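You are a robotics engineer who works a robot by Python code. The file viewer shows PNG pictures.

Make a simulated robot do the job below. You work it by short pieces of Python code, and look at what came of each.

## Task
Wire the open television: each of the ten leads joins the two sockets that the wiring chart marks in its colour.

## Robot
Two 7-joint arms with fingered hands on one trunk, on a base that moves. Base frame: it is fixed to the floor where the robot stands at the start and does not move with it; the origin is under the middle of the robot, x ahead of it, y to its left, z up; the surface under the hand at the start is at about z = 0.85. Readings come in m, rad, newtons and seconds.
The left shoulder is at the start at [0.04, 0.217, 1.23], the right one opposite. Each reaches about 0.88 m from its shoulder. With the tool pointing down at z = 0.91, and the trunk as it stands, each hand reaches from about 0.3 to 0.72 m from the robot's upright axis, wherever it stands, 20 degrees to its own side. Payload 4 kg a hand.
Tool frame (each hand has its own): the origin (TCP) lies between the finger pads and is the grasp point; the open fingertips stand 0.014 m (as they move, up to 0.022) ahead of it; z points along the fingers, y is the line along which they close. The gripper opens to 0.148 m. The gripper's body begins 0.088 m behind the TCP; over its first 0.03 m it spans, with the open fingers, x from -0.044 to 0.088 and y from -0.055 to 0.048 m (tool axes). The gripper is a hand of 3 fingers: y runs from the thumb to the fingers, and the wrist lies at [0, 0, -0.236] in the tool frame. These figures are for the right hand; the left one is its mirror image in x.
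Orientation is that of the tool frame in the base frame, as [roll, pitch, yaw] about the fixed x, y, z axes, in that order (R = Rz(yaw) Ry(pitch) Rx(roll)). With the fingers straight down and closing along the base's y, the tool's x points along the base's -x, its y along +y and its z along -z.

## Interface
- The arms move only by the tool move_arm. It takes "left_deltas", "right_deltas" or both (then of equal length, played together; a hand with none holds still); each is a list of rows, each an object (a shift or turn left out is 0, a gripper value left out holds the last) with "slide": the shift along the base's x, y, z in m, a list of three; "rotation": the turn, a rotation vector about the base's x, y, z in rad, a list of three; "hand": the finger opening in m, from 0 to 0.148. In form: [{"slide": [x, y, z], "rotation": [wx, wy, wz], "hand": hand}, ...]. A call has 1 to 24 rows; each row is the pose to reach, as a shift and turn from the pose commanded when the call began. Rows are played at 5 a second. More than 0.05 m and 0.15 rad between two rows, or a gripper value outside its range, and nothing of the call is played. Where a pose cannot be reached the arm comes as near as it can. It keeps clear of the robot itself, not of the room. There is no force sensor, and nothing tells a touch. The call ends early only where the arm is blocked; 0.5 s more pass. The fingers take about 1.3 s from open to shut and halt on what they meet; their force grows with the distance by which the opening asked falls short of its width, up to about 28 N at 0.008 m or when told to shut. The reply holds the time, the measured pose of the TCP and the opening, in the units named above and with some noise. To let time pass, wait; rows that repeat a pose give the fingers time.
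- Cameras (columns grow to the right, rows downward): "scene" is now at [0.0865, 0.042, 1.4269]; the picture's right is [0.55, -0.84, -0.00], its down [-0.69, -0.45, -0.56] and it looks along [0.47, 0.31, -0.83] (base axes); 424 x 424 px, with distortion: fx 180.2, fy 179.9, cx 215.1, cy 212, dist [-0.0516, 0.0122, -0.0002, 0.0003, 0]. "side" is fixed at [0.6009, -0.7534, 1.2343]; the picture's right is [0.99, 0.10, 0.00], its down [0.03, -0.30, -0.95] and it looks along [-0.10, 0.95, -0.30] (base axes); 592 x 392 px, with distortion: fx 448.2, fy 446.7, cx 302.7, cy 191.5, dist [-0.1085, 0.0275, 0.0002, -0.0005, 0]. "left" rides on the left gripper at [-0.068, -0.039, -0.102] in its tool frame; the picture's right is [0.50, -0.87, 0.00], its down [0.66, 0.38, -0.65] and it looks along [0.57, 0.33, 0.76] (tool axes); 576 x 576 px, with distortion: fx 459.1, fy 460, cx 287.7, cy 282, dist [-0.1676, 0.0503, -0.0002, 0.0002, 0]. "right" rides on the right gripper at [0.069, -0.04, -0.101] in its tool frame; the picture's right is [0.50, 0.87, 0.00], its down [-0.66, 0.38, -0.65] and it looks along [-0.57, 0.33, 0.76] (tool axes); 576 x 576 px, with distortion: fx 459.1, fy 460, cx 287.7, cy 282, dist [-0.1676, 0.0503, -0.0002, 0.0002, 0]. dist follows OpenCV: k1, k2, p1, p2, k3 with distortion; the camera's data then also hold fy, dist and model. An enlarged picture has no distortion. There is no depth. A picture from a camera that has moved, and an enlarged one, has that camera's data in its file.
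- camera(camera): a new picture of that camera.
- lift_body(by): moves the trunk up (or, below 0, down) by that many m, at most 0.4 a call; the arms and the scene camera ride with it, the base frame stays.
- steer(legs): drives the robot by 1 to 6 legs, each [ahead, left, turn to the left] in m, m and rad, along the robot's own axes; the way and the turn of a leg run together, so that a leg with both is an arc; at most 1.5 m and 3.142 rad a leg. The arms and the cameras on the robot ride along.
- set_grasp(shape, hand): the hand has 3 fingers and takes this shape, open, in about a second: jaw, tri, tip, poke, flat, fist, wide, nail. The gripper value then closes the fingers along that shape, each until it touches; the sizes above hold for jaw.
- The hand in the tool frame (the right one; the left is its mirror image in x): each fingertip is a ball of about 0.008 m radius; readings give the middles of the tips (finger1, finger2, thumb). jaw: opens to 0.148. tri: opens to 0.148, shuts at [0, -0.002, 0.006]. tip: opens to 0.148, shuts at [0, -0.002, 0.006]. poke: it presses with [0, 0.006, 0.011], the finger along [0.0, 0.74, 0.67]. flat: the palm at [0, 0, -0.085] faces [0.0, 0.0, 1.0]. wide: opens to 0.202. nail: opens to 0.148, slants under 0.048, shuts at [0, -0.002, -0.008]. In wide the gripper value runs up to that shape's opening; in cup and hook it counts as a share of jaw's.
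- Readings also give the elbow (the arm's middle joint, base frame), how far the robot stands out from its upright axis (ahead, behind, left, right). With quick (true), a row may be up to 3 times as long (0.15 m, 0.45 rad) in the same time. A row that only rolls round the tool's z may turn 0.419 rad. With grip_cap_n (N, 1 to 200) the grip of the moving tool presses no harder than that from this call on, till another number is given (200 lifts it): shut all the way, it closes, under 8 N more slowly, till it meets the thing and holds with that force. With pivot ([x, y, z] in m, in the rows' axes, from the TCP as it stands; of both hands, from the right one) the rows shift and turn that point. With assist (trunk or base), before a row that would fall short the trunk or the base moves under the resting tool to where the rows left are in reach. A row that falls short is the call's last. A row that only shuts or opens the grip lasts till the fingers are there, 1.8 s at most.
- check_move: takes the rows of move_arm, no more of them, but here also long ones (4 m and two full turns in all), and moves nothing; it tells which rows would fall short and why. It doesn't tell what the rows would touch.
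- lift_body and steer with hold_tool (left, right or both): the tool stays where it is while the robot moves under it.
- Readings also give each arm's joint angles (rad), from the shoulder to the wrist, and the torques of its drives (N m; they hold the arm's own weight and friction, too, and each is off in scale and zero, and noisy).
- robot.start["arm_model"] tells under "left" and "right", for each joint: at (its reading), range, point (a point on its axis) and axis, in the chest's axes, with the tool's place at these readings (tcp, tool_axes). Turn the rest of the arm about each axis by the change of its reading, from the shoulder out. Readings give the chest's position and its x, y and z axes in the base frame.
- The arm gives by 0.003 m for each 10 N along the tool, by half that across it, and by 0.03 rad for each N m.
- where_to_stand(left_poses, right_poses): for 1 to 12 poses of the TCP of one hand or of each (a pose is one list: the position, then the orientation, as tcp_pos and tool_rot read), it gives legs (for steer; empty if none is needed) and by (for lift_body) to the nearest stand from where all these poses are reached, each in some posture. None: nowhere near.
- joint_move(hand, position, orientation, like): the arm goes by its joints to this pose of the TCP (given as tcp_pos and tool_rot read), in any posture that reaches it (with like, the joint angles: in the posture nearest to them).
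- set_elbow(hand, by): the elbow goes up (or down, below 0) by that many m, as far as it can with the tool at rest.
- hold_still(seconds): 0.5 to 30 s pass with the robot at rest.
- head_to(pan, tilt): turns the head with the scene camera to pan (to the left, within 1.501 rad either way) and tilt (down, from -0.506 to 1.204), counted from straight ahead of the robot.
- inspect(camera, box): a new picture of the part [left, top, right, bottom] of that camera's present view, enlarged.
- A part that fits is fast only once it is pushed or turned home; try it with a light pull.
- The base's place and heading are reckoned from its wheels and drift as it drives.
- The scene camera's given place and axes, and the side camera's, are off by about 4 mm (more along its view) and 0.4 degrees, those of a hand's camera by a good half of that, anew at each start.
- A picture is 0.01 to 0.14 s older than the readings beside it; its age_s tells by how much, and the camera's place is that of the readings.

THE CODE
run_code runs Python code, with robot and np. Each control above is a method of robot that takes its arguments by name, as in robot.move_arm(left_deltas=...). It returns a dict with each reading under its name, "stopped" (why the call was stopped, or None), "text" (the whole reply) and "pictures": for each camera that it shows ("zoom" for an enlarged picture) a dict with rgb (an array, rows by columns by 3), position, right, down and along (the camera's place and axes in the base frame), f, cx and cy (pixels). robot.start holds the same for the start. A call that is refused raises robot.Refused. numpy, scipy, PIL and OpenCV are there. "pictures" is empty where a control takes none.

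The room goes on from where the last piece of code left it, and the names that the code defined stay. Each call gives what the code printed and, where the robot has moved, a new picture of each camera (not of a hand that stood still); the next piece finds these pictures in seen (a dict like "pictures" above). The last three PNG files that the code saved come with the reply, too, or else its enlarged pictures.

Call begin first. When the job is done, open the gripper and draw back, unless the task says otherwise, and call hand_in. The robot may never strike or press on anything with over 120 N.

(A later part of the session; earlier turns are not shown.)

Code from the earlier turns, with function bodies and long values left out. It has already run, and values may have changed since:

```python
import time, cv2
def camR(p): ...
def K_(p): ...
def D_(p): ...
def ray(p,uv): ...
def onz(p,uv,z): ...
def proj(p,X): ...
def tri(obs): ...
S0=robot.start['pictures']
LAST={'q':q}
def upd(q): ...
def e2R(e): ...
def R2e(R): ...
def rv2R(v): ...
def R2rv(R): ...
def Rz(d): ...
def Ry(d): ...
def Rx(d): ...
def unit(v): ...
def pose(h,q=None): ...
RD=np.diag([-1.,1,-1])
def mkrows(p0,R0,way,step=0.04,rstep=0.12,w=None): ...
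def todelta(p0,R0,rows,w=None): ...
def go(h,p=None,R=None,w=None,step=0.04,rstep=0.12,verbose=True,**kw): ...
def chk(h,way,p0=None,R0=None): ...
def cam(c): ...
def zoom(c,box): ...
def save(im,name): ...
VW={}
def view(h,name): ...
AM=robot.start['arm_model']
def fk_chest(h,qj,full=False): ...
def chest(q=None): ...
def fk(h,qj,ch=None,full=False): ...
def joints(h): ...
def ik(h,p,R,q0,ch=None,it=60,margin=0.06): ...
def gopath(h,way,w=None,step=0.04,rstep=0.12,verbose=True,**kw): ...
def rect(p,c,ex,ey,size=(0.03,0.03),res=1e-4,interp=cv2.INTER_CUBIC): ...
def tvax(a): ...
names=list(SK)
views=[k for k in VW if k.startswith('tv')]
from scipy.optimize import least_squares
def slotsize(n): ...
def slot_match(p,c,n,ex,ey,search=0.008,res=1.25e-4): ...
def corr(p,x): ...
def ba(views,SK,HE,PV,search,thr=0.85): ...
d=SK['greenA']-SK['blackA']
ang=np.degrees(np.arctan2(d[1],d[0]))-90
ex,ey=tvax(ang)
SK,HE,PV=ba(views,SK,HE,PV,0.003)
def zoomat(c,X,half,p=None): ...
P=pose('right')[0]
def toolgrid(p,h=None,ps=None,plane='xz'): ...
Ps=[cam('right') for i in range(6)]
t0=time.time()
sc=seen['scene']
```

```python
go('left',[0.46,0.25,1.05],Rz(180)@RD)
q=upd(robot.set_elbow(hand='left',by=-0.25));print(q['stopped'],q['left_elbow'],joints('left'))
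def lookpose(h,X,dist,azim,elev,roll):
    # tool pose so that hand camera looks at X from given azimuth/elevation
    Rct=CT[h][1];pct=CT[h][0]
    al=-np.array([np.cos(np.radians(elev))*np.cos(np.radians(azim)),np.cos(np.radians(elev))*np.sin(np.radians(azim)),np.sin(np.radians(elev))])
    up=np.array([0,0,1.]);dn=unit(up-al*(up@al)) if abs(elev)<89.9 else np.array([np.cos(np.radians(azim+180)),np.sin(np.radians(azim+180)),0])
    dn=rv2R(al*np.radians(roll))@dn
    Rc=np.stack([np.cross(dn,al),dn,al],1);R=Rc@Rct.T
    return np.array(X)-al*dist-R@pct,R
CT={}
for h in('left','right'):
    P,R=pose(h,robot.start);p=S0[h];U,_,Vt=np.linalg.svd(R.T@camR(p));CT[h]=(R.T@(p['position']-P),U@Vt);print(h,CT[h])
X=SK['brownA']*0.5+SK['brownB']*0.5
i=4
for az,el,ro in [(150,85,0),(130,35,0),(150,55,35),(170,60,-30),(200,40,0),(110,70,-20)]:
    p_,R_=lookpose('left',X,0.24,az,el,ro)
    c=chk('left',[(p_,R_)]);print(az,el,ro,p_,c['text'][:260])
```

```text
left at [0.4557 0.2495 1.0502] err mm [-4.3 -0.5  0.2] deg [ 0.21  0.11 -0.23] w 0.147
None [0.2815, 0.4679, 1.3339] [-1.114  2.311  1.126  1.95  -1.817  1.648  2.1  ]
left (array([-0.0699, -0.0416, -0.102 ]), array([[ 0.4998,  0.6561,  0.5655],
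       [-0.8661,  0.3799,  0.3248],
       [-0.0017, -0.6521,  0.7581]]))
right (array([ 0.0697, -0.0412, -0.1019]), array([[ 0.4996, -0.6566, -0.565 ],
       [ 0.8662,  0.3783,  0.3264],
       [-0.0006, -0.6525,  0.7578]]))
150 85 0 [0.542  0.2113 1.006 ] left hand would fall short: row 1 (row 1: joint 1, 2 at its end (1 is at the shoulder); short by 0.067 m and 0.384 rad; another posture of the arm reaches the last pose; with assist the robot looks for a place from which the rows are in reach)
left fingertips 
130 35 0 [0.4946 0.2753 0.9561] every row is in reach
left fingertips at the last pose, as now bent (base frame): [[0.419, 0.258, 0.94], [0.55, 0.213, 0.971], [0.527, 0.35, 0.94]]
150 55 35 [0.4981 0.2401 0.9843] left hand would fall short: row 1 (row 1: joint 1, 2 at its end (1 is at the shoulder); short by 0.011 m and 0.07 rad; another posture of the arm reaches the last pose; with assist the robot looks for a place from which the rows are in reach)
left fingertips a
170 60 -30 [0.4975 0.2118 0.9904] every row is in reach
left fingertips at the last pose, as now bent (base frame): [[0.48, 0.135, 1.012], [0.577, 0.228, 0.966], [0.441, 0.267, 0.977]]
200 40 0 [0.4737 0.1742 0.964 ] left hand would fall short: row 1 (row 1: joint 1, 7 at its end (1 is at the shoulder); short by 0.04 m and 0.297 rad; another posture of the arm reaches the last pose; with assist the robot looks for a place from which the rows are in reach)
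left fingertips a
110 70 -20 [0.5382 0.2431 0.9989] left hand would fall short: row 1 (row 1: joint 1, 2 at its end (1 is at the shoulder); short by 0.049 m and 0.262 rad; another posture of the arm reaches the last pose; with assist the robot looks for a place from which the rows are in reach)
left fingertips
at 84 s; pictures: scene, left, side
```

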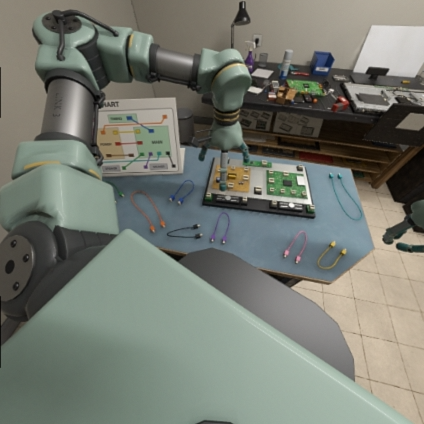

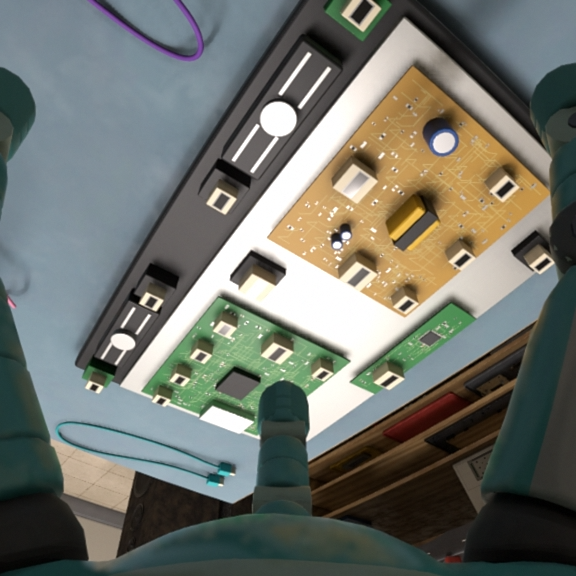

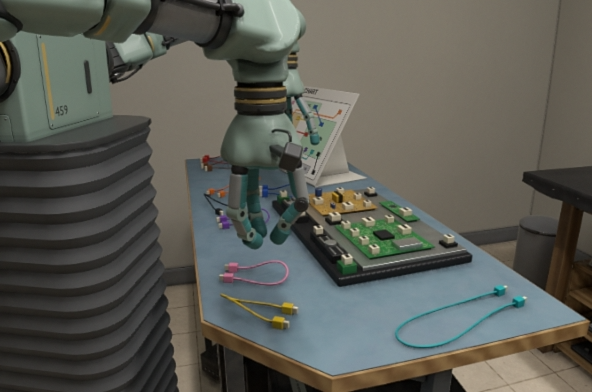

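```python
view('left','tvL4')
go('left',[0.38,0.28,1.22],Rz(180)@RD)
P,R=pose('left');j=joints('left');print(j)
sols=[]
rng=np.random.default_rng(0)
for s in range(60):
    rg=np.array(AM['left']['range']);q0=rng.uniform(rg[:,0],rg[:,1])
    qj,ok=ik('left',P,R,q0)
    if ok: sols.append(qj)
for s in sorted(sols,key=lambda s:s[1])[:40]:print(s.round(2),fk('left',s,full=True)[2][3].round(2))
```

```text
left at [0.3818 0.281  1.2223] err mm [1.8 1.  2.3] deg [ 0.03 -0.34 -0.11] w 0.147
[-0.578  2.246  1.025  1.967 -1.595  1.977  1.84 ]
[ 2.79  0.75 -2.51  1.95 -1.33  1.68  1.79] [0.16 0.45 1.48]
[ 1.91  0.94 -1.22  1.95 -2.35  2.8   1.5 ] [0.26 0.49 1.32]
[ 1.94  0.94 -1.26  1.95 -2.29  2.74  1.54] [0.26 0.49 1.32]
[ 1.95  0.94 -1.28  1.95 -2.26  2.71  1.56] [0.26 0.49 1.33]
[ 1.96  0.94 -1.29  1.95 -2.25  2.7   1.57] [0.26 0.49 1.33]
[ 2.14  0.96 -1.54  1.95 -2.    2.43  1.72] [0.24 0.5  1.36]
[-0.92  2.18  1.49  1.95 -1.91  2.33  1.76] [0.23 0.5  1.37]
[-1.08  2.18  1.71  1.95 -2.09  2.53  1.67] [0.24 0.5  1.34]
[-0.84  2.19  1.39  1.95 -1.84  2.25  1.78] [0.22 0.5  1.38]
[-0.64  2.23  1.1   1.95 -1.66  2.04  1.82] [0.2  0.49 1.42]
[-0.36  2.39  0.65  1.95 -1.34  1.69  1.79] [0.16 0.45 1.48]
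[-0.27  2.51  0.45  1.95 -1.17  1.53  1.73] [0.14 0.42 1.51]
[-0.27  2.51  0.45  1.95 -1.16  1.53  1.73] [0.14 0.42 1.51]
at 86 s; pictures: scene, left, side
```

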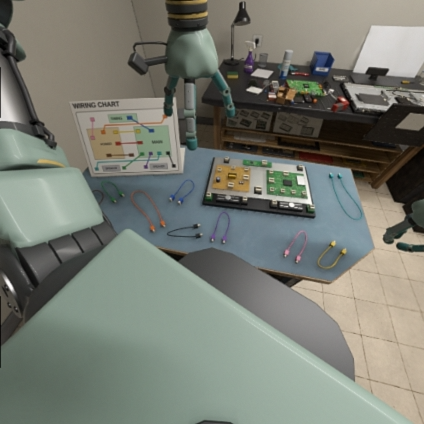

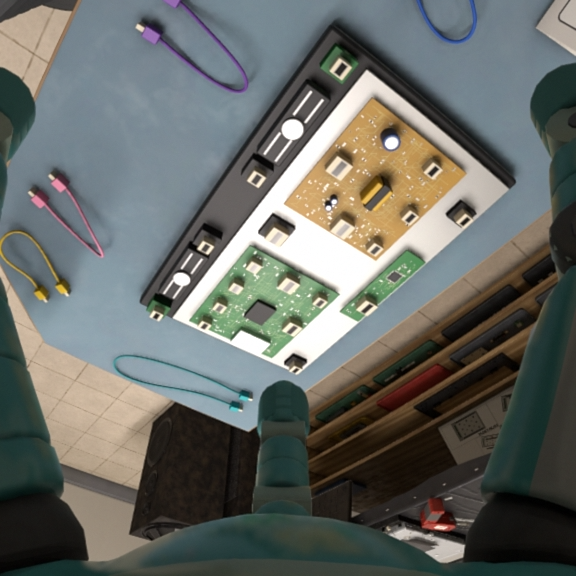

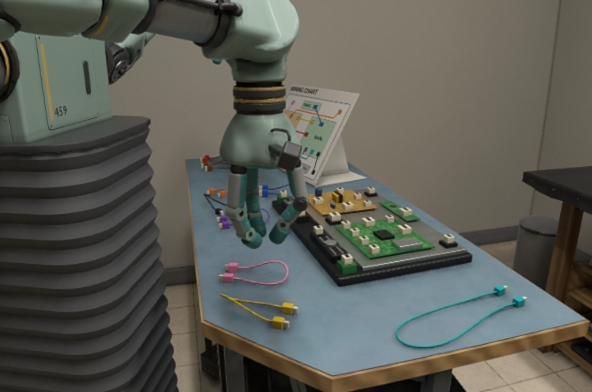

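```python
VW['chart']=zoom('scene',[65,90,195,185])
try:
    q=upd(robot.joint_move(hand='left',position=[0.38,0.28,1.22],orientation=R2e(Rz(180)@RD),like=[2.14,0.96,-1.54,1.95,-2.0,2.43,1.72]))
    print(q['stopped'],joints('left'),q['left_elbow'],q['left_tcp_pos'])
except robot.Refused as e: print('refused',e)
```

```text
None [ 2.129  0.963 -1.511  1.977 -1.997  2.442  1.74 ] [0.238, 0.4997, 1.3562] [0.3807, 0.2803, 1.2196]
at 92 s; pictures: scene, side, 133_zoom.png
```

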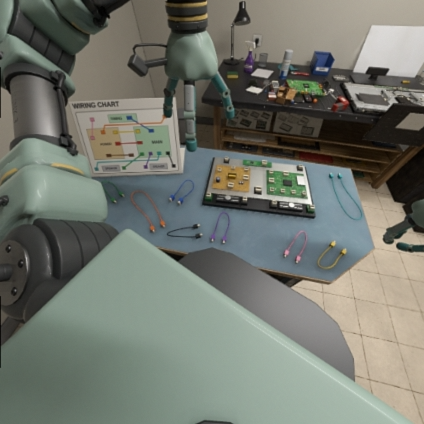

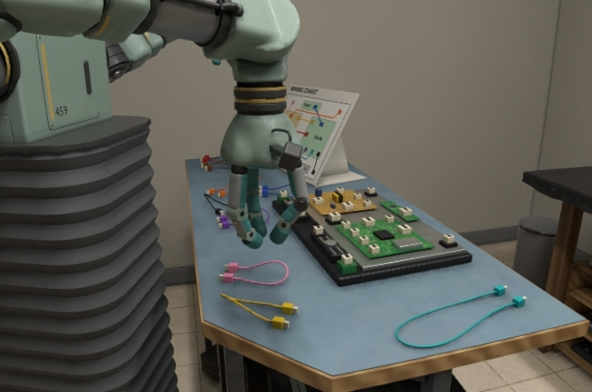

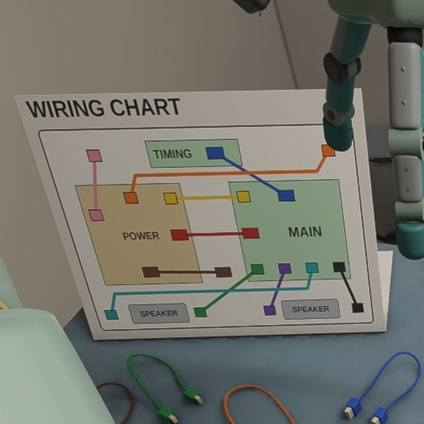

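```python
def view(h,name):
    p=cam(h);p['h']=h;p['tcp']=pose(h);p['j']=joints(h);p['ch']=chest();VW[name]=p;return p
def okmove(h,way):
    t=chk(h,way)['text'];return ('every row is in reach' in t),t.split('\n')[0]
X=SK['brownA']*0.5+SK['brownB']*0.5
i=5
for az,el,ro in [(150,85,0),(110,70,-20),(130,35,0),(150,55,35),(170,60,-30),(190,30,0),(170,80,10)]:
    p_,R_=lookpose('left',X,0.27,az,el,ro)
    lowz=min((p_+R_@np.array(f))[2] for f in LAST['q']['left_fingertips'])
    ok,t=okmove('left',[(p_,R_)]);print(az,el,ro,p_,round(lowz,3),t[:100])
    if ok and lowz>0.935:
        go('left',p_,R_,verbose=False);upd(robot.hold_still(seconds=0.5));view('left','tvL%d'%i);i+=1
go('left',[0.38,0.36,1.1],Rz(180)@RD)
upd(robot.move_arm(right_deltas=[{'hand':0.148}]))
go('right',[0.48,-0.1,1.05],Rz(30)@RD)
X=SK['purpleA']
i=7
for az,el,ro in [(230,85,0),(270,70,20),(250,35,0),(230,55,-35),(210,60,30),(200,30,0),(220,80,-10)]:
    p_,R_=lookpose('right',X,0.27,az,el,ro)
    lowz=min((p_+R_@np.array(f))[2] for f in LAST['q']['right_fingertips'])
    ok,t=okmove('right',[(p_,R_)]);print(az,el,ro,p_,round(lowz,3),t[:100])
    if ok and lowz>0.935:
        go('right',p_,R_,verbose=False);upd(robot.hold_still(seconds=0.5));view('right','tvR%d'%i);i+=1
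views=[k for k in VW if k.startswith('tv')]
SK,HE,PV=ba(views,SK,HE,PV,0.005)
print(HE)
for v in PV:
    p=VW[v];s=''
    if 'tcp' in p:
        P,R=p['tcp'];s=str((R.T@(p['position']-P)*1000).round(1))+str((R2rv(CT[p['h']][1].T@R.T@camR(p))*1000).round(1))
    print(v,(PV[v]*1000).round(2),s)
print(np.mean([SK[n][2] for n in SK]))
```

```text
150 85 0 [0.5397 0.2126 1.0359] 0.983 every row is in reach
110 70 -20 [0.5347 0.2527 1.027 ] 0.991 every row is in reach
130 35 0 [0.4788 0.2941 0.9734] 0.958 every row is in reach
150 55 35 [0.4832 0.2487 1.0089] 0.988 every row is in reach
170 60 -30 [0.4827 0.2144 1.0164] 0.991 every row is in reach
190 30 0 [0.4338 0.1825 0.9629] 0.944 every row is in reach
170 80 10 [0.5263 0.2099 1.0339] 0.986 every row is in reach
left at [0.3852 0.3592 1.0989] err mm [ 5.2 -0.8 -1.1] deg [-0.03  0.11  0.06] w 0.147
right at [ 0.4816 -0.1002  1.0503] err mm [ 1.6 -0.2  0.3] deg [-0.46 -0.07 -0.11] w 0.1468
230 85 0 [0.6073 0.0576 1.0357] 0.983 right hand would fall short: row 1 (row 1: the arm is stretched; short by 0.071 m and 0.227 rad; no 
270 70 20 [0.6165 0.0182 1.0267] 0.991 right hand would fall short: row 1 (row 1: the arm is stretched; short by 0.038 m and 0.105 rad; no 
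250 35 0 [ 0.578  -0.0399  0.9728] 0.957 every row is in reach
230 55 -35 [0.5667 0.0045 1.0087] 0.988 every row is in reach
210 60 30 [0.5537 0.0364 1.0159] 0.991 every row is in reach
200 30 0 [0.5024 0.0288 0.9623] 0.943 every row is in reach
220 80 -10 [0.5965 0.0514 1.0337] 0.986 right hand would fall short: row 1 (row 1: joint 2 at its end (1 is at the shoulder); short by 0.037
283 rms px 0.15366596090725743 med 0.07235905879821303
{'left': array([ 0.001 ,  0.0021, -0.0007, -0.0019,  0.0028, -0.0017]), 'right': array([ 0.0011,  0.0048,  0.0003, -0.0007, -0.0004,  0.0026])}
tvR0 [ 0.21  0.31 -0.17 -0.55  0.89 -0.45] 
tvR1 [-0.7  -0.82  0.25  1.23 -0.3  -0.1 ] 
tvR2 [ 0.72 -0.26 -0.48  0.51  0.38  0.84] 
tvR3 [-0.37  0.55  0.24 -1.91 -0.51 -0.65] 
tvR4 [-0.1  -0.95 -0.49  1.03 -0.01  0.93] 
tvR5 [-0.99  0.11  1.49 -0.31 -0.49  0.06] 
tvL0 [-0.19  0.34 -0.48 -1.29  0.28 -1.08] 
tvL1 [ 0.02 -0.22 -0.24  0.74  0.92 -0.31] 
tvL2 [-0.02  0.61  0.28 -0.19 -0.75  1.64] 
tvR6 [ 0.12  0.04  0.63 -0.95 -0.71 -0.54] 
tvL3 [ 0.    0.63  0.25 -0.25 -0.88  1.7 ] 
tvL4 [ 0.37 -0.25 -0.18  0.61  0.73  0.33] 
tvL5 [-0.22  0.12 -0.1  -0.4  -1.37  0.12] [ -68.7  -38.6 -101.3][-4.  -0.4  0.5]
tvL6 [-0.15  0.79  0.9  -1.05  0.21 -1.18] [ -68.9  -39.4 -102.3][-2.4 -2.9  2.7]
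tvL7 [ 0.14 -0.65  0.31  0.72  0.2  -1.05] [ -67.7  -37.6 -102.3][-2.3  1.3  0.3]
tvL8 [-0.16 -0.47  0.04  0.4   0.    0.71] [ -66.5  -41.2 -102.2][-1.7 -3.9 -3.8]
tvL9 [-0.56  0.45  0.33 -0.93 -0.39 -0.85] [ -70.3  -39.9 -102.5][-0.7 -2.2 -0.3]
tvL10 [ 0.62 -0.32 -0.29  0.56  0.67  1.58] [ -68.9  -37.1 -101.4][-3.8  0.5 -2.1]
tvL11 [ 0.31 -0.9  -0.8   0.46  0.15 -0.72] [ -65.8  -38.1 -102.6][ 0.1 -2.1  1. ]
tvR7 [-0.57  0.29  0.17 -0.04  0.02 -0.18] [  71.2  -39.6 -100.6][-4.9  0.   0. ]
tvR8 [ 0.42  0.07 -0.21  0.58 -0.31  0.33] [  70.   -41.5 -100.3][-2.7  1.6  0. ]
tvR9 [ 0.26 -0.1  -0.38  0.66  0.31 -0.35] [  69.6  -40.1 -101.2][-2.3 -2.  -0.8]
tvR10 [ 0.38  0.07 -0.05 -0.76  0.9   0.47] [ 69.3 -41.3 -99.6][ 0.6 -1.3 -2.6]
0.896379681264689
at 129 s; pictures: scene, right, left, side
```

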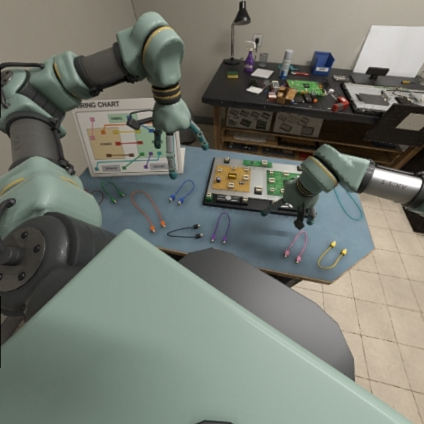

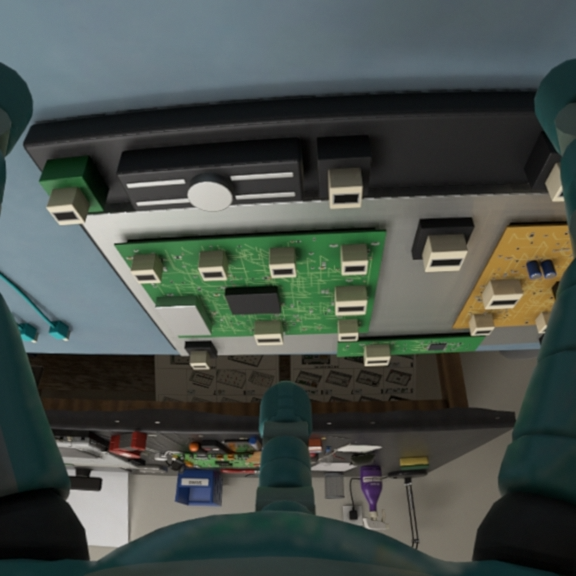

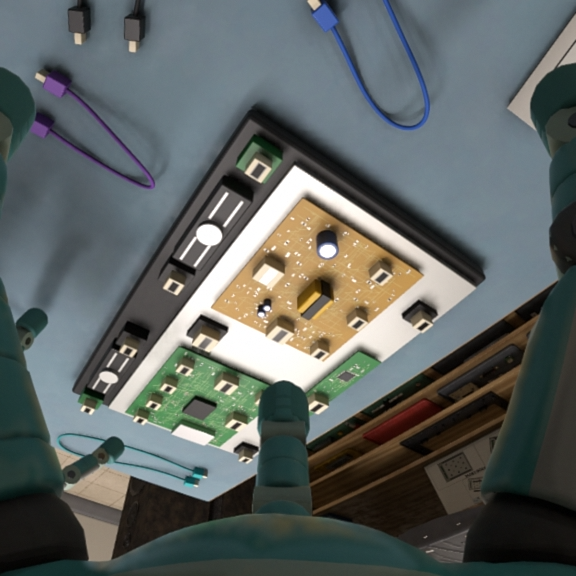

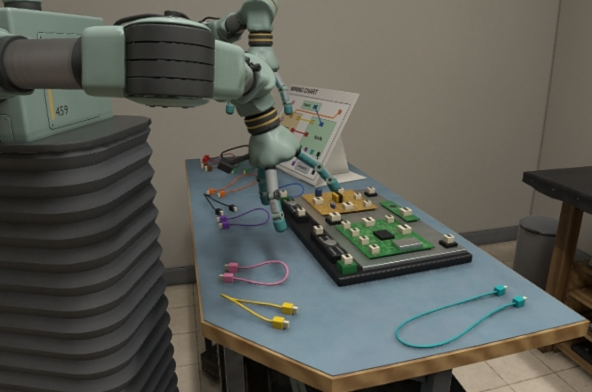

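```python
lib=r'''
def orth(R):
    U,_,Vt=np.linalg.svd(R);return U@Vt
DIM={'s':np.array([0.016,0.014,0.012,0.009,0.010,0.0048])}  # L,W,T,l,w,t ; plug frame cols a,u,s ; origin front face
CUB=np.array([[i,j,k] for i in(0,1) for j in(0,1) for k in(0,1)])
def boxes(d):
    return [(np.array([-d[0],-d[1]/2,-d[2]/2]),np.array([0,d[1]/2,d[2]/2])),(np.array([0,-d[4]/2,-d[5]/2]),np.array([d[3],d[4]/2,d[5]/2]))]
def pin(p,X):
    C=(X-p['position'])@camR(p);return C[...,:2]/C[...,2:]*p['f']+np.array([p['cx'],p['cy']])
def raybox(o,X,lo,hi):
    d=X-o;d=np.where(abs(d)<1e-12,1e-12,d);t0=(lo-o)/d;t1=(hi-o)/d
    a=np.minimum(t0,t1).max(1);b=np.maximum(t0,t1).min(1);return (a<b-1e-6)&(a<0.999)&(b>0)
def edgepts(p,P,R,d,n=9,bev=(0.00022,0.00008)):
    o=R.T@(p['position']-P);out=[];B=boxes(d)
    for bi,(lo,hi) in enumerate(B):
        for ax in range(3):
            a1,a2=[k for k in range(3) if k!=ax]
            for s1 in(0,1):
                for s2 in(0,1):
                    v1=(o[a1]>hi[a1]) if s1 else (o[a1]<lo[a1]);v2=(o[a2]>hi[a2]) if s2 else (o[a2]<lo[a2])
                    if not(v1 or v2):continue
                    F=np.zeros((n,3));F[:,ax]=np.linspace(0.14,0.86,n);F[:,a1]=s1;F[:,a2]=s2
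                    off=np.zeros(3);off[a1]=bev[bi]*(1-2*s1);off[a2]=bev[bi]*(1-2*s2)
                    root=(bi==1 and a1==0 and s1==0)
                    if root:
                        if not v2 or o[0]<0: continue
                        off*=0
                    X=lo+F*(hi-lo)+off
                    ok=~raybox(o,X,B[1-bi][0]+1e-5,B[1-bi][1]-1e-5)
                    t=np.zeros(3);t[ax]=1
                    for f in F[ok]: out.append((bi,f,off,t,0.5 if(v1 and v2 and not root) else 1.0))
    return [np.array([e[i] for e in out]) for i in range(5)]
def epos(E,d):
    B=boxes(d);lo=np.array([b[0] for b in B])[E[0]];hi=np.array([b[1] for b in B])[E[0]];return lo+E[1]*(hi-lo)+E[2]
HUE=dict(pink=(335,18,.25),yellow=(49,10,.62),orange=(23,11,.68),red=(358,12,.55),brown=(22,14,.42),green=(130,25,.45),blue=(222,12,.58),purple=(272,22,.35),teal=(184,9,.8))
def classes(im,col):
    hsv=cv2.cvtColor(cv2.GaussianBlur(im,(0,0),1.2).astype('f4')/255,cv2.COLOR_RGB2HSV);H,S,V=hsv[...,0],hsv[...,1],hsv[...,2]
    hd=lambda h:abs((H-h+180)%360-180)
    cream=(hd(42)<22)&(S>0.1)&(S<0.42)&(V>0.2)
    fing=(hd(174)<16)&(S>0.36)
    if col=='black': body=(V<0.24)&(S<0.28)
    else:
        h,dh,s=HUE[col];body=(hd(h)<dh)&(S>s)
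    return body,cream&~body,fing&~body
def prep(p,col):
    if p.get('_col')==col:return p
    b,c,f=classes(p['rgb'],col);p['_col']=col;p['_f']=cv2.dilate(f.astype('u1'),np.ones((7,7),'u1'))
    sm=lambda m:cv2.resize(m.astype('f4'),None,fx=.25,fy=.25,interpolation=cv2.INTER_AREA)
    p['_b']=sm(np.where(b,1.,np.where(f,0,-1.)));p['_c']=sm(np.where(c,1.,np.where(f,0,-1.)))
    p['_im']=cv2.GaussianBlur(np.sqrt(p['rgb'].astype('f4')+4),(0,0),1.0)
    return p
def regscore(ps,P,R,d):
    s=0;B=boxes(d)
    for p in ps:
        m=np.zeros(p['_b'].shape,'u1');front=(R.T@(p['position']-P))[0]>0
        for bi in ([0,1] if front else [1,0]):
            lo,hi=B[bi];uv=(pin(p,P+(lo+CUB*(hi-lo))@R.T)+.5)/4-.5
            if not np.isfinite(uv).all() or abs(uv).max()>2000:return -1e9
            cv2.fillConvexPoly(m,cv2.convexHull(np.round(uv*16).astype('i4')),bi+1,8,4)
        sc=(np.linalg.norm(P-p['position'])/p['f']*4000)**2
        s+=(p['_b'][m==1].sum()+1.5*p['_c'][m==2].sum())*sc
    return s
def coarse(ps,P,R,d,flat=None,sp=0.004,sr=0.3,it=14,N=70,seed=0):
    rng=np.random.default_rng(seed);mu=np.zeros(6);sg=np.r_[[sp]*3,[sr]*3]
    if flat: sg[2]=0;sg[3:5]=0
    C=np.diag(sg**2);c0=P-R[:,0]*0.005;best=(-1e18,None)
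    mk=lambda x:(lambda R2:(c0+x[:3]+R2[:,0]*0.005,R2))(rv2R(x[3:])@R)
    for i in range(it):
        X=rng.multivariate_normal(mu,C,N);X[0]=mu if best[1] is None else best[1]
        S=np.array([regscore(ps,*mk(x),d) for x in X]);o=np.argsort(-S)[:max(8,N//7)]
        if S[o[0]]>best[0]:best=(S[o[0]],X[o[0]].copy())
        Dv=X[o]-mu;C=0.45*C+0.55*Dv.T@Dv/len(o);mu=X[o].mean(0)
    return (*mk(best[1]),best[0])
def refine(ps,P,R,d,fitdim=False,ranges=(0.0012,0.0007,0.0004,0.0003),camsig=0.0006,prior=None,usef=True):
    d=d.copy();off=np.zeros((len(ps),3))
    for rg in ranges:
        obs=[];tot=0
        for k,p in enumerate(ps):
            E=edgepts(p,P+off[k],R,d);X=epos(E,d)
            uv=pin(p,P+off[k]+X@R.T);t=pin(p,P+off[k]+(X+E[3]*1e-3)@R.T)-uv;tl=np.linalg.norm(t,axis=1,keepdims=True);t/=tl;nn=np.c_[-t[:,1],t[:,0]]
            pp=p['f']/np.linalg.norm(P-p['position']);m=max(3,int(rg*pp));ss=np.arange(-m-1,m+2)
            prof=0
            for w in(-2,-1,0,1,2):
                G=(uv[:,None]+t[:,None]*w*1.5+nn[:,None]*ss[None,:,None]).astype('f4')
                prof=prof+cv2.remap(p['_im'],G[...,0],G[...,1],cv2.INTER_LINEAR,borderMode=cv2.BORDER_REPLICATE)/5
            g=np.linalg.norm(prof[:,2:]-prof[:,:-2],axis=2);gw=g*np.exp(-0.5*(ss[1:-1]/(m*0.9))**2)
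            j=gw.argmax(1);ii=np.arange(len(j));gm=g[ii,j];jj=np.clip(j,1,g.shape[1]-2)
            den=g[ii,jj-1]-2*g[ii,jj]+g[ii,jj+1];sub=np.clip(0.5*(g[ii,jj-1]-g[ii,jj+1])/np.where(abs(den)<1e-6,-1,den),-1,1)
            tgt=uv+nn*(ss[1:-1][jj]+sub)[:,None]
            H,W=p['_f'].shape;ins=(uv[:,0]>3)&(uv[:,0]<W-4)&(uv[:,1]>3)&(uv[:,1]<H-4)
            w=np.clip(gm/0.9,0,1)*E[4]*ins*(j>0)*(j<g.shape[1]-1)*(gm>0.18)*np.clip(tl[:,0]/(pp*1e-3)/0.5,0,1)
            if usef:
                fm=lambda U:p['_f'][np.clip(U[:,1],0,H-1).astype(int),np.clip(U[:,0],0,W-1).astype(int)]>0
                f1,f2=fm(tgt+nn*7),fm(tgt-nn*7);cc=pin(p,P+off[k]-R[:,0]*0.005)
                inner=np.where(((cc-uv)*nn).sum(1)>0,f1,f2);w=w*~inner*~(f1&f2)
            obs.append((E,tgt,nn,w,pp))
        def un(x):
            R2=rv2R(x[3:6])@R;o=x[6:6+3*len(ps)].reshape(-1,3);return P+x[:3],R2,o,(d+x[-6:] if fitdim else d)
        def f(x,raw=False):
            P2,R2,o,d2=un(x);r=[]
            for k,(E,tgt,nn,w,pp) in enumerate(obs):
                e=((pin(ps[k],P2+o[k]+epos(E,d2)@R2.T)-tgt)*nn).sum(1)/pp
                r.append(e[w>0.3] if raw else e*w/0.00012)
            if raw:return np.concatenate(r)
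            r.append(o.ravel()/(camsig/3));r.append(x[:3]/0.01);r.append(x[3:6]/0.5)
            if prior is not None:r.append(prior(P2,R2))
            if fitdim:r.append(x[-6:]/0.002)
            return np.concatenate(r)
        x0=np.r_[np.zeros(6),off.ravel(),np.zeros(6 if fitdim else 0)]
        s=least_squares(f,x0,loss='soft_l1',x_scale=np.r_[[1e-3]*3,[.1]*3,[1e-3]*(len(x0)-6)],max_nfev=15)
        e=f(s.x,True);P,R,off,d=un(s.x)
    return dict(P=P,R=R,d=d,off=off,n=len(e),inl=int((abs(e)<0.00015).sum()),med=float(np.median(abs(e))*1000) if len(e) else 9)
def draw(p,P,R,d,im=None,col=(255,255,0)):
    im=p['rgb'].copy() if im is None else im
    E=edgepts(p,P,R,d,n=12)
    for u in pin(p,P+epos(E,d)@R.T): cv2.circle(im,(int(round(u[0])),int(round(u[1]))),1,col,-1)
    return im
def flatR(az,side=True):
    a=Rz(az)@np.array([1.,0,0]);u=np.array([0,0,1.]) if side else Rz(az+90)@np.array([1.,0,0]);return np.stack([a,u,np.cross(a,u)],1)
def hc(p,h): 
    o=corr(p,HE[h]);o['h']=h;return o
def desc(F):
    P,R=F['P'],F['R'];a=R[:,0]
    return 'P %s az %.1f el %.1f u %s inl %d/%d med %.3f'%(P,np.degrees(np.arctan2(a[1],a[0])),np.degrees(np.arcsin(a[2])),R[:,1].round(3),F.get('inl',0),F.get('n',0),F.get('med',0))
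'''
open('lib1.py','w').write(lib);exec(lib)
ps=[prep(hc(VW[k],'right'),'pink') for k in('pk0z','pk1z')]
ims=[p['rgb'].copy() for p in ps]
for y in(-0.08,-0.04):
    t0=time.time()
    P,R,s=coarse(ps,np.array([0.393,y,0.855]),flatR(180),DIM['s']);print(P,s,time.time()-t0)
    F=refine(ps,P,R,DIM['s'],fitdim=True);print(desc(F),F['d']*1000,F['off']*1000,time.time()-t0)
    for k in(0,1):draw(ps[k],F['P']+F['off'][k],F['R'],F['d'],ims[k])
save(np.hstack(ims),'m.png')
```

```text
[ 0.3938 -0.0788  0.8566] 595.1701102481898 0.5413615703582764
P [ 0.393  -0.0797  0.8583] az -177.6 el 0.1 u [ 0.002 -0.006  1.   ] inl 229/271 med 0.060 [16.1112 12.9724 12.0248  7.8323  9.5713  4.996 ] [[ 0.1536  0.3637  0.1109]
 [-0.1536 -0.3637 -0.1109]] 0.7531592845916748
[ 0.3922 -0.0388  0.8568] 623.1871218819434 0.5429482460021973
P [ 0.3915 -0.04    0.8584] az -176.7 el 0.7 u [ 0.012 -0.016  1.   ] inl 238/266 med 0.058 [16.2171 12.8203 12.155   7.7413  9.6709  4.9645] [[ 0.1561  0.3946  0.1095]
 [-0.1561 -0.3945 -0.1095]] 0.7923421859741211
at 129 s; pictures: m.png
```

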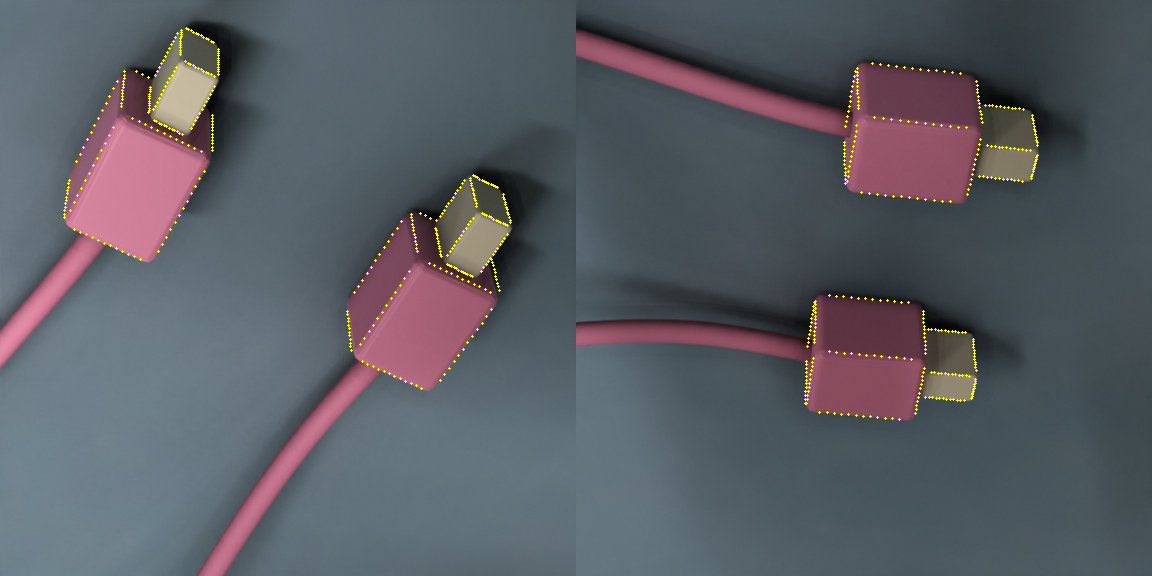

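```python
DIM['s']=np.array([0.016,0.013,0.012,0.008,0.0097,0.005])
for h in('left','right'):
    Rs=[VW[v]['tcp'][1].T@camR(VW[v]) for v in VW if 'tcp' in VW[v] and VW[v]['h']==h]+[CT[h][1]]
    Rm=orth(np.mean(Rs,0));CT[h]=(np.array([-0.0683,-0.0393,-0.102]) if h=='left' else np.array([0.0694,-0.0402,-0.1008]),Rm)
lib=r'''
CMD={}
def resync(h=None):
    for k in([h] if h else['left','right']):CMD[k]=pose(k)
def _blend(h,k=0.2):
    P,R=CMD[h];p,r=pose(h);CMD[h]=(P+k*(p-P),rv2R(k*R2rv(r@R.T))@R)
def run(rowsd,w=None,verbose=True,blend=0.2,**kw):
    # rowsd: {hand:[(p,R),...]} equal lengths
    n=len(next(iter(rowsd.values())));w=w or {}
    for i in range(0,n,24):
        args={h+'_deltas':todelta(*CMD[h],r[i:i+24],w.get(h)) for h,r in rowsd.items()}
        q=upd(robot.move_arm(**args,**kw))
        if q['stopped']:
            print('STOPPED',q['stopped']);
            for h in rowsd:resync(h)
            break
        for h,r in rowsd.items():CMD[h]=r[i:i+24][-1]
    for h,r in rowsd.items():
        p1,R1=pose(h);e=p1-r[-1][0]
        if verbose or np.linalg.norm(e)>0.006: print(h,'at',p1,'err mm',(e*1000).round(1),'deg',np.degrees(R2rv(R1@r[-1][1].T)).round(1),'w',q[h+'_width'])
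        if blend:_blend(h,blend)
    return q
def mv(h,way,w=None,step=0.035,rstep=0.11,**kw):
    way=[(CMD[h][0] if p is None else np.array(p,float),CMD[h][1] if R is None else R) for p,R in way]
    return run({h:mkrows(*CMD[h],way,step,rstep)},{h:w},**kw)
def to(h,p=None,R=None,**kw): return mv(h,[(p,R)],**kw)
def rel(h,d=(0,0,0),rv=(0,0,0),piv=None,**kw):
    P,R=CMD[h];dR=rv2R(rv);piv=P if piv is None else np.array(piv);kw.setdefault('blend',0)
    return to(h,piv+dR@(P-piv)+np.array(d),dR@R,**kw)
def grip(h,w,cap=None,n=1):
    kw={} if cap is None else {'grip_cap_n':cap}
    q=upd(robot.move_arm(**{h+'_deltas':[{'hand':float(w)}]*n},**kw));return q
def tips(h): return np.array(LAST['q'][h+'_fingertips'])
def wait(s=0.5): return upd(robot.hold_still(seconds=s))
def can(h,way):
    way=[(CMD[h][0] if p is None else np.array(p,float),CMD[h][1] if R is None else R) for p,R in way]
    t=robot.check_move(**{h+'_deltas':todelta(*CMD[h],way)})['text'];return ('every row is in reach' in t),t.split('\n')[0]
def toolfromcam(praw,h):
    R=orth(camR(praw))@CT[h][1].T;return praw['position']-R@CT[h][0],R
def hcam(h):
    p=cam(h);o=hc(p,h);o['tool']=toolfromcam(p,h);return o
def hzoom(h,X,size=0.05,p=None):
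    # zoom of hand camera around world point X
    if p is None:
        P,R=pose(h);Rc=R@CT[h][1];p=hc(dict(S0[h],position=P+R@CT[h][0],right=Rc[:,0],down=Rc[:,1],along=Rc[:,2]),h)
    uv=proj(p,X);half=min(288,max(48,size/2*p['f']/np.linalg.norm(X-p['position'])))
    u=np.clip(uv,half,576-half);z=zoom(h,[u[0]-half,u[1]-half,u[0]+half,u[1]+half])
    o=hc(z,h);o['tool']=toolfromcam(z,h);return o
def Trel(T,P,R): return T[1].T@(P-T[0]),T[1].T@R
def Tapp(T,P,R): return T[0]+T[1]@P,T[1]@R
def Tinv(T): return -T[1].T@T[0],T[1].T
def graspT(h,theta,third='thumb',a0=-0.012,u0=0.004,T=0.012):
    # tool pose in plug frame (a,u,s)
    th=np.radians(theta);z=np.array([np.cos(th),-np.sin(th),0]);e=np.array([np.sin(th),np.cos(th),0])
    y=-e;R=np.stack([np.cross(y,z),y,z],1);r=(T/2+0.008)/0.866
    P=np.array([a0,u0,0])+e*r/2-z*0.006
    if third!='thumb':
        sg=(1 if h=='right' else -1)*(1 if third=='f1' else -1)
        R=R@Rz(-120*sg)
    return P,R
def fitplug(zs,col,P,R,dk='s',flat=False,sp=0.004,sr=0.3,docoarse=True,**kw):
    ps=[prep(z,col) for z in zs];d=DIM[dk]
    if docoarse:P,R,s=coarse(ps,P,R,d,flat,sp,sr)
    F=refine(ps,P,R,d,**kw)
    F['ims']=[draw(p,F['P']+F['off'][k],F['R'],F['d']) for k,p in enumerate(ps)]
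    return F
def show(ims,name='m.png',h=None):
    h=h or min(i.shape[0] for i in ims)
    save(np.hstack([cv2.resize(i,(int(i.shape[1]*h/i.shape[0]),h),interpolation=cv2.INTER_AREA) for i in ims]),name)
'''
open('lib2.py','w').write(lib);exec(lib);resync()
to('right',[0.48,-0.2,0.98],Rz(0)@RD)
p=hcam('right');z=hzoom('right',np.array([0.522,-0.183,0.857]),0.08,p)
FY=[fitplug([z],'yellow',np.array([0.525,y,0.857]),flatR(-5),flat=True,sp=0.006) for y in(-0.163,-0.203)]
for F in FY:print(desc(F))
show([FY[0]['ims'][0],FY[1]['ims'][0]])
```

```text
right at [ 0.4811 -0.198   0.9793] err mm [ 1.1  2.  -0.7] deg [ 0.2  0.3 -0.1] w 0.1468
P [ 0.5261 -0.1674  0.8559] az -11.4 el -1.7 u [ 0.028 -0.015  1.   ] inl 92/115 med 0.062
P [ 0.5174 -0.2066  0.8564] az -11.2 el -1.9 u [ 0.032 -0.007  0.999] inl 100/117 med 0.058
at 131 s; pictures: scene, right, side, m.png
```

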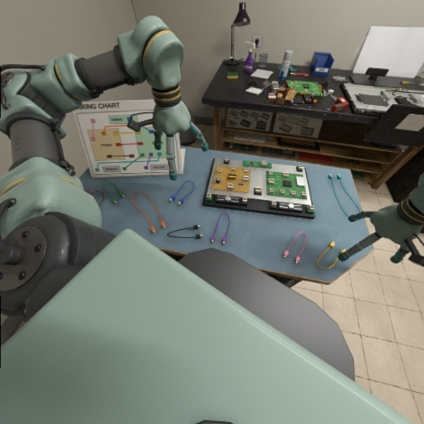

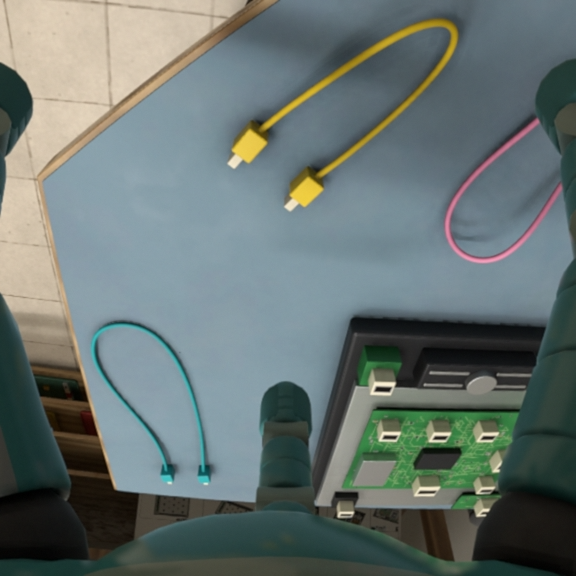

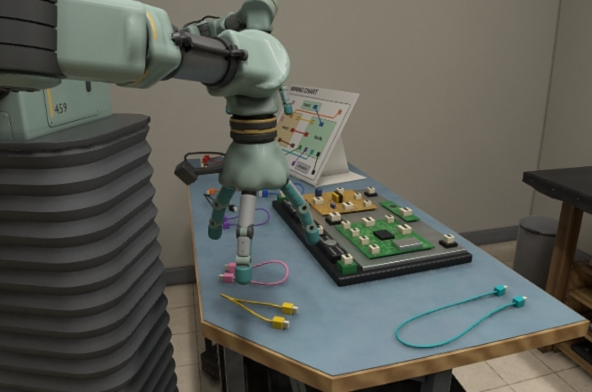

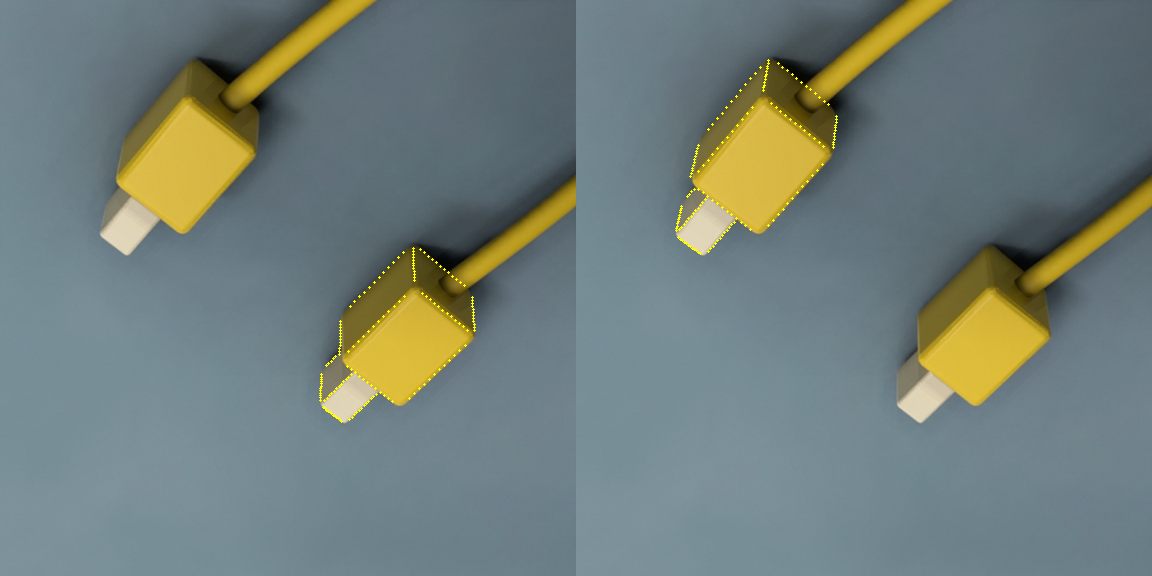

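```python
Pp,Rp=np.array([0.5174,-0.2066,0.8565]),flatR(-11.2)
G=graspT('right',35)
Pg,Rg=Tapp((Pp,Rp),*G);print(Pg,Rg)
way=[([0.48,-0.2,0.96],Rz(79)@RD),(Pg+[0,0,0.04],Rg)]
print(can('right',way+[(Pg,Rg)]))
for w in(0.08,0.04,0.026):grip('right',w)
ok,t=can('right',way+[(Pg,Rg)])
if ok:
    mv('right',way)
    z=hzoom('right',Pp-Rp[:,0]*0.005,0.07)
    F=fitplug([z],'yellow',Pp,Rp,flat=True,sp=0.002,sr=0.05);print(desc(F));show(F['ims'])
    print(tips('right'),joints('right'),LAST['q']['right_elbow'])
```

```text
[ 0.5054 -0.2042  0.8706] [[-0.1942 -0.5627  0.8036]
 [-0.981   0.1114 -0.1591]
 [ 0.     -0.8192 -0.5736]]
(False, 'right hand would fall short: row 2, 3 (row 2: joint 3, 5 at its end (1 is at the shoulder); short by 0.019 m and 0.349 rad; another posture of the arm reaches the last pose; with assist the robot looks for a place from which the rows are in reach)')
at 135 s; pictures: scene, right, side
```

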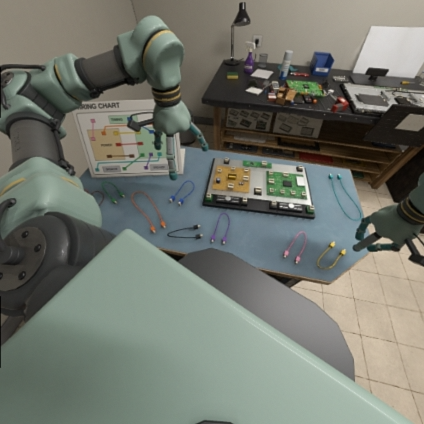

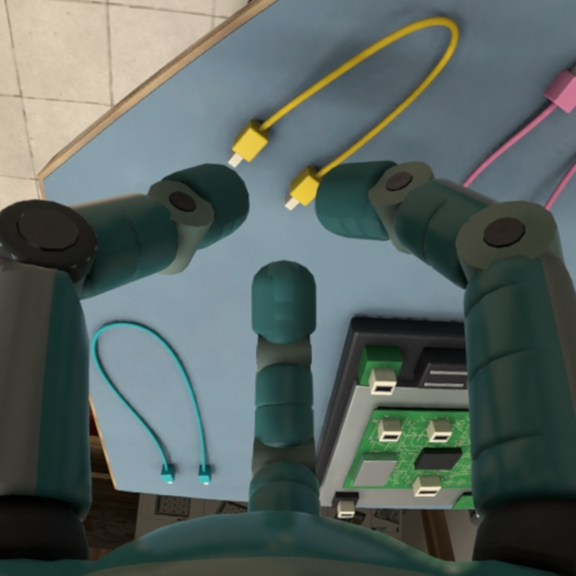

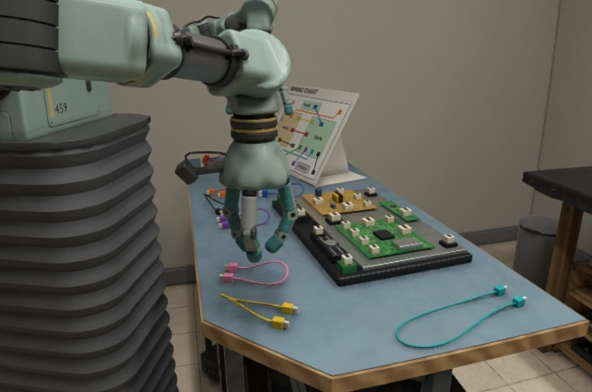

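```python
def allik(h,P,R,n=60,ch=None,seed=0,reg=True):
    rng=np.random.default_rng(seed);rg=np.array(AM[h]['range']);sols=[]
    for s in range(n):
        q0=rng.uniform(rg[:,0],rg[:,1])
        if reg:q0[:4]=rng.uniform([0.3,0,-2.4,0.5],[2.4,1.4,0,2.2])
        qj,ok=ik(h,P,R,q0,ch)
        if ok and (not reg or qj[1]<1.65): sols.append(qj)
    return sols
def showsols(h,sols,k=4):
    for sg in(1,-1):
        ss=sorted([s for s in sols if s[5]*sg>0],key=lambda s:fk(h,s,full=True)[2][3][2])
        for i in sorted(set(np.linspace(0,len(ss)-1,k).astype(int))) if ss else []:print('  ',ss[i].round(2),fk(h,ss[i],full=True)[2][3].round(2))
print('now');showsols('right',allik('right',*CMD['right']))
print('grasp');showsols('right',allik('right',Pg,Rg))
print('down');showsols('right',allik('right',np.array([0.6,-0.05,0.91]),Rz(114)@RD))
```

```text
now
   [ 1.18  0.65 -1.05  1.84 -2.76  2.46  1.69] [ 0.33 -0.42  1.13]
   [ 1.35  0.71 -1.31  1.84 -2.44  2.14  1.94] [ 0.33 -0.43  1.18]
   [ 1.5   0.72 -1.53  1.84 -2.24  1.93  2.07] [ 0.33 -0.44  1.21]
   [ 2.12  0.47 -2.5   1.84 -1.43  1.01  2.28] [ 0.34 -0.37  1.39]
   [ 1.07  0.59 -0.88  1.84  2.47 -2.78  0.68] [ 0.33 -0.4   1.1 ]
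   [ 1.46  0.72 -1.46  1.84  2.15 -1.99  0.2 ] [ 0.33 -0.44  1.2 ]
   [ 1.65  0.72 -1.75  1.84  2.13 -1.73  0.08] [ 0.33 -0.43  1.25]
   [ 2.09  0.5  -2.45  1.84  2.22 -1.07 -0.28] [ 0.34 -0.38  1.38]
grasp
   [ 0.01 -0.07 -0.12  2.17  2.39  1.49 -0.2 ] [ 0.07 -0.19  0.87]
   [ 0.49  0.65 -1.05  2.17  2.36  1.88  0.7 ] [ 0.2  -0.42  0.97]
   [ 0.93  0.73 -1.63  2.17  2.45  1.96  1.1 ] [ 0.27 -0.44  1.06]
   [ 1.24  0.66 -2.05  2.17  2.55  1.96  1.41] [ 0.32 -0.42  1.12]
   [ 0.06  0.14 -0.31  2.17  0.16 -1.6  -2.17] [ 0.09 -0.26  0.87]
   [ 0.4   0.6  -0.92  2.17  0.38 -1.85 -1.37] [ 0.18 -0.4   0.95]
   [ 1.01  0.72 -1.74  2.17  0.61 -1.96 -0.69] [ 0.29 -0.44  1.07]
   [ 1.55  0.44 -2.51  2.17  0.78 -1.89 -0.05] [ 0.38 -0.36  1.2 ]
down
   [ 0.96 -0.32  0.02  1.02  1.82  2.65 -1.35] [ 0.34 -0.1   1.06]
   [ 1.23  0.11 -1.15  1.02 -2.78  2.1  -0.33] [ 0.39 -0.23  1.12]
   [ 1.4   0.15 -1.54  1.02 -2.27  1.79 -0.11] [ 0.4  -0.24  1.17]
   [ 1.78 -0.03 -2.51  1.02 -1.08  1.14 -0.04] [ 0.4  -0.19  1.29]
   [ 0.96 -0.3  -0.04  1.02  0.97 -2.66 -2.24] [ 0.34 -0.11  1.06]
   [ 1.07 -0.01 -0.7   1.02  1.57 -2.45 -1.99] [ 0.37 -0.19  1.08]
   [ 1.45  0.15 -1.65  1.02  2.04 -1.71 -2.16] [ 0.4  -0.24  1.19]
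   [ 1.76 -0.01 -2.44  1.02  2.61 -1.17 -2.52] [ 0.4  -0.19  1.28]
at 135 s; pictures: none, as the robot has not moved
```

```python
def jmove(h,P,R,like):
    try:
        q=upd(robot.joint_move(hand=h,position=[float(x) for x in P],orientation=R2e(R),like=[float(x) for x in like]))
        if q['stopped']:print('STOPPED',q['stopped']);resync(h)
        else:CMD[h]=(np.array(P,float),R)
        print(h,'jmove',joints(h),pose(h)[0]);return True
    except robot.Refused as e: print('refused',e);return False
to('right',[0.46,-0.24,1.05],Rz(40)@RD)
if jmove('right',Pg+[0,0,0.16],Rg,[0.9,0.7,-1.4,2.1,0.55,-1.9,-0.9]):
    ok,t=can('right',[(Pg,Rg)]);print(ok,t)
    if ok:
        to('right',Pg+[0,0,0.04],Rg)
        z=hzoom('right',Pp-Rp[:,0]*0.005,0.07)
        F=fitplug([z],'yellow',Pp,Rp,flat=True,sp=0.002,sr=0.05);print(desc(F));show(F['ims'])
        print(tips('right'),joints('right'),LAST['q']['right_elbow'])
```

```text
right at [ 0.4607 -0.2403  1.0492] err mm [ 0.7 -0.3 -0.8] deg [ 0.1  0.1 -0.1] w 0.0261
right jmove [ 1.508  0.744 -1.785  2.457  1.241 -2.246 -0.454] [ 0.5056 -0.2042  1.0308]
True every row is in reach
right at [ 0.5019 -0.2056  0.9105] err mm [-3.5 -1.4 -0.1] deg [-0.3  0.1 -0.2] w 0.0258
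P [ 0.5149 -0.2067  0.8591] az -10.9 el -1.9 u [0.044 0.051 0.998] inl 30/47 med 0.097
[[ 0.0186  0.01    0.006 ]
 [-0.0179  0.0101  0.0056]
 [ 0.0006 -0.0205  0.0056]] [ 1.241  0.716 -1.918  2.286  0.799 -2.08  -0.494] [0.3192, -0.4351, 1.1292]
at 144 s; pictures: scene, right, side, m.png
```

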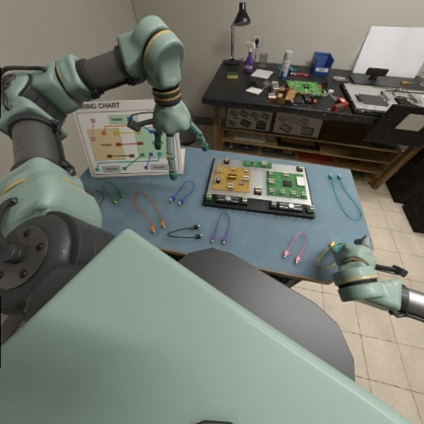

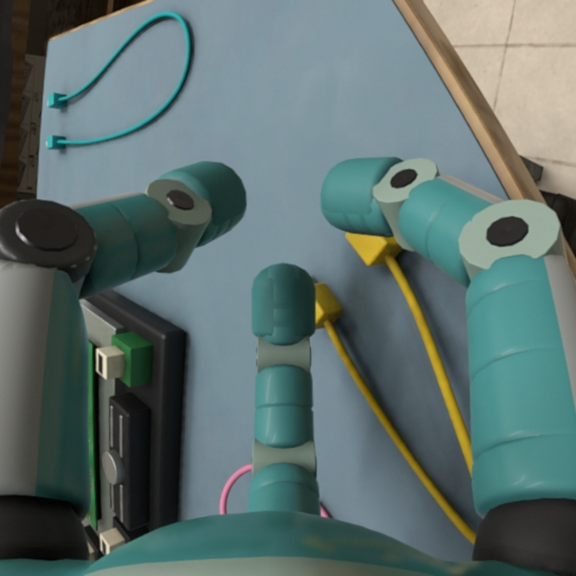

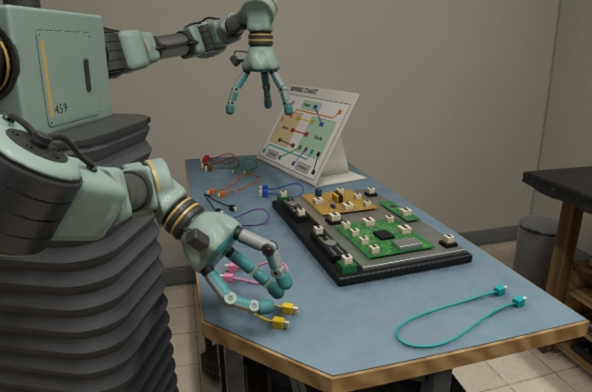

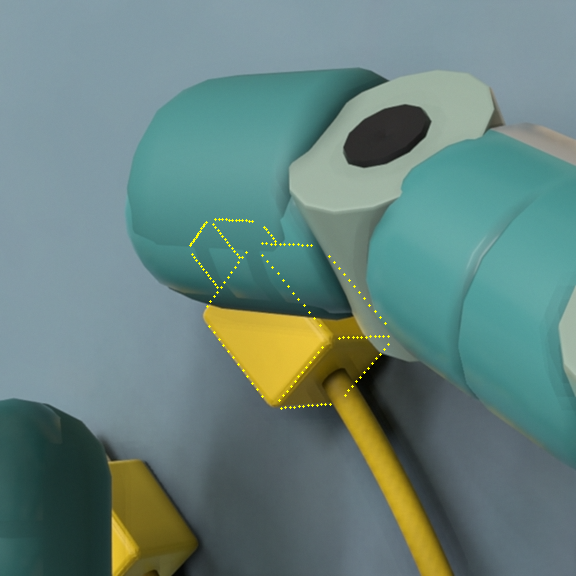

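```python
to('right',Pg-0.02*Rg[:,2]+[0,0,0.002],Rg,step=0.015)
z=hzoom('right',Pp-Rp[:,0]*0.005,0.06)
F=fitplug([z],'yellow',Pp,Rp,flat=True,sp=0.002,sr=0.05);print(desc(F))
print(z['tool'][0],Trel(z['tool'],F['P'],F['R']),Tinv(G))
zs=zoomat('side',Pp+[-0.02,0,0.015],33)
show(F['ims']+[zs['rgb']],h=500)
```

```text
right at [ 0.4875 -0.2015  0.8867] err mm [-1.8 -0.5  2.7] deg [-0.3  0.1 -0.2] w 0.0258
P [ 0.5191 -0.2038  0.8534] az -12.6 el 0.3 u [-0.004  0.003  1.   ] inl 71/93 med 0.080
[ 0.487  -0.2016  0.8863] (array([-0.0043,  0.0086,  0.0449]), array([[ 0.024 ,  0.0043,  0.9997],
       [-0.5755, -0.8176,  0.0174],
       [ 0.8174, -0.5758, -0.0171]])) (array([0.    , 0.0045, 0.0181]), array([[-0.    ,  0.    ,  1.    ],
       [-0.5736, -0.8192, -0.    ],
       [ 0.8192, -0.5736,  0.    ]]))
at 145 s; pictures: scene, right, side, m.png
```

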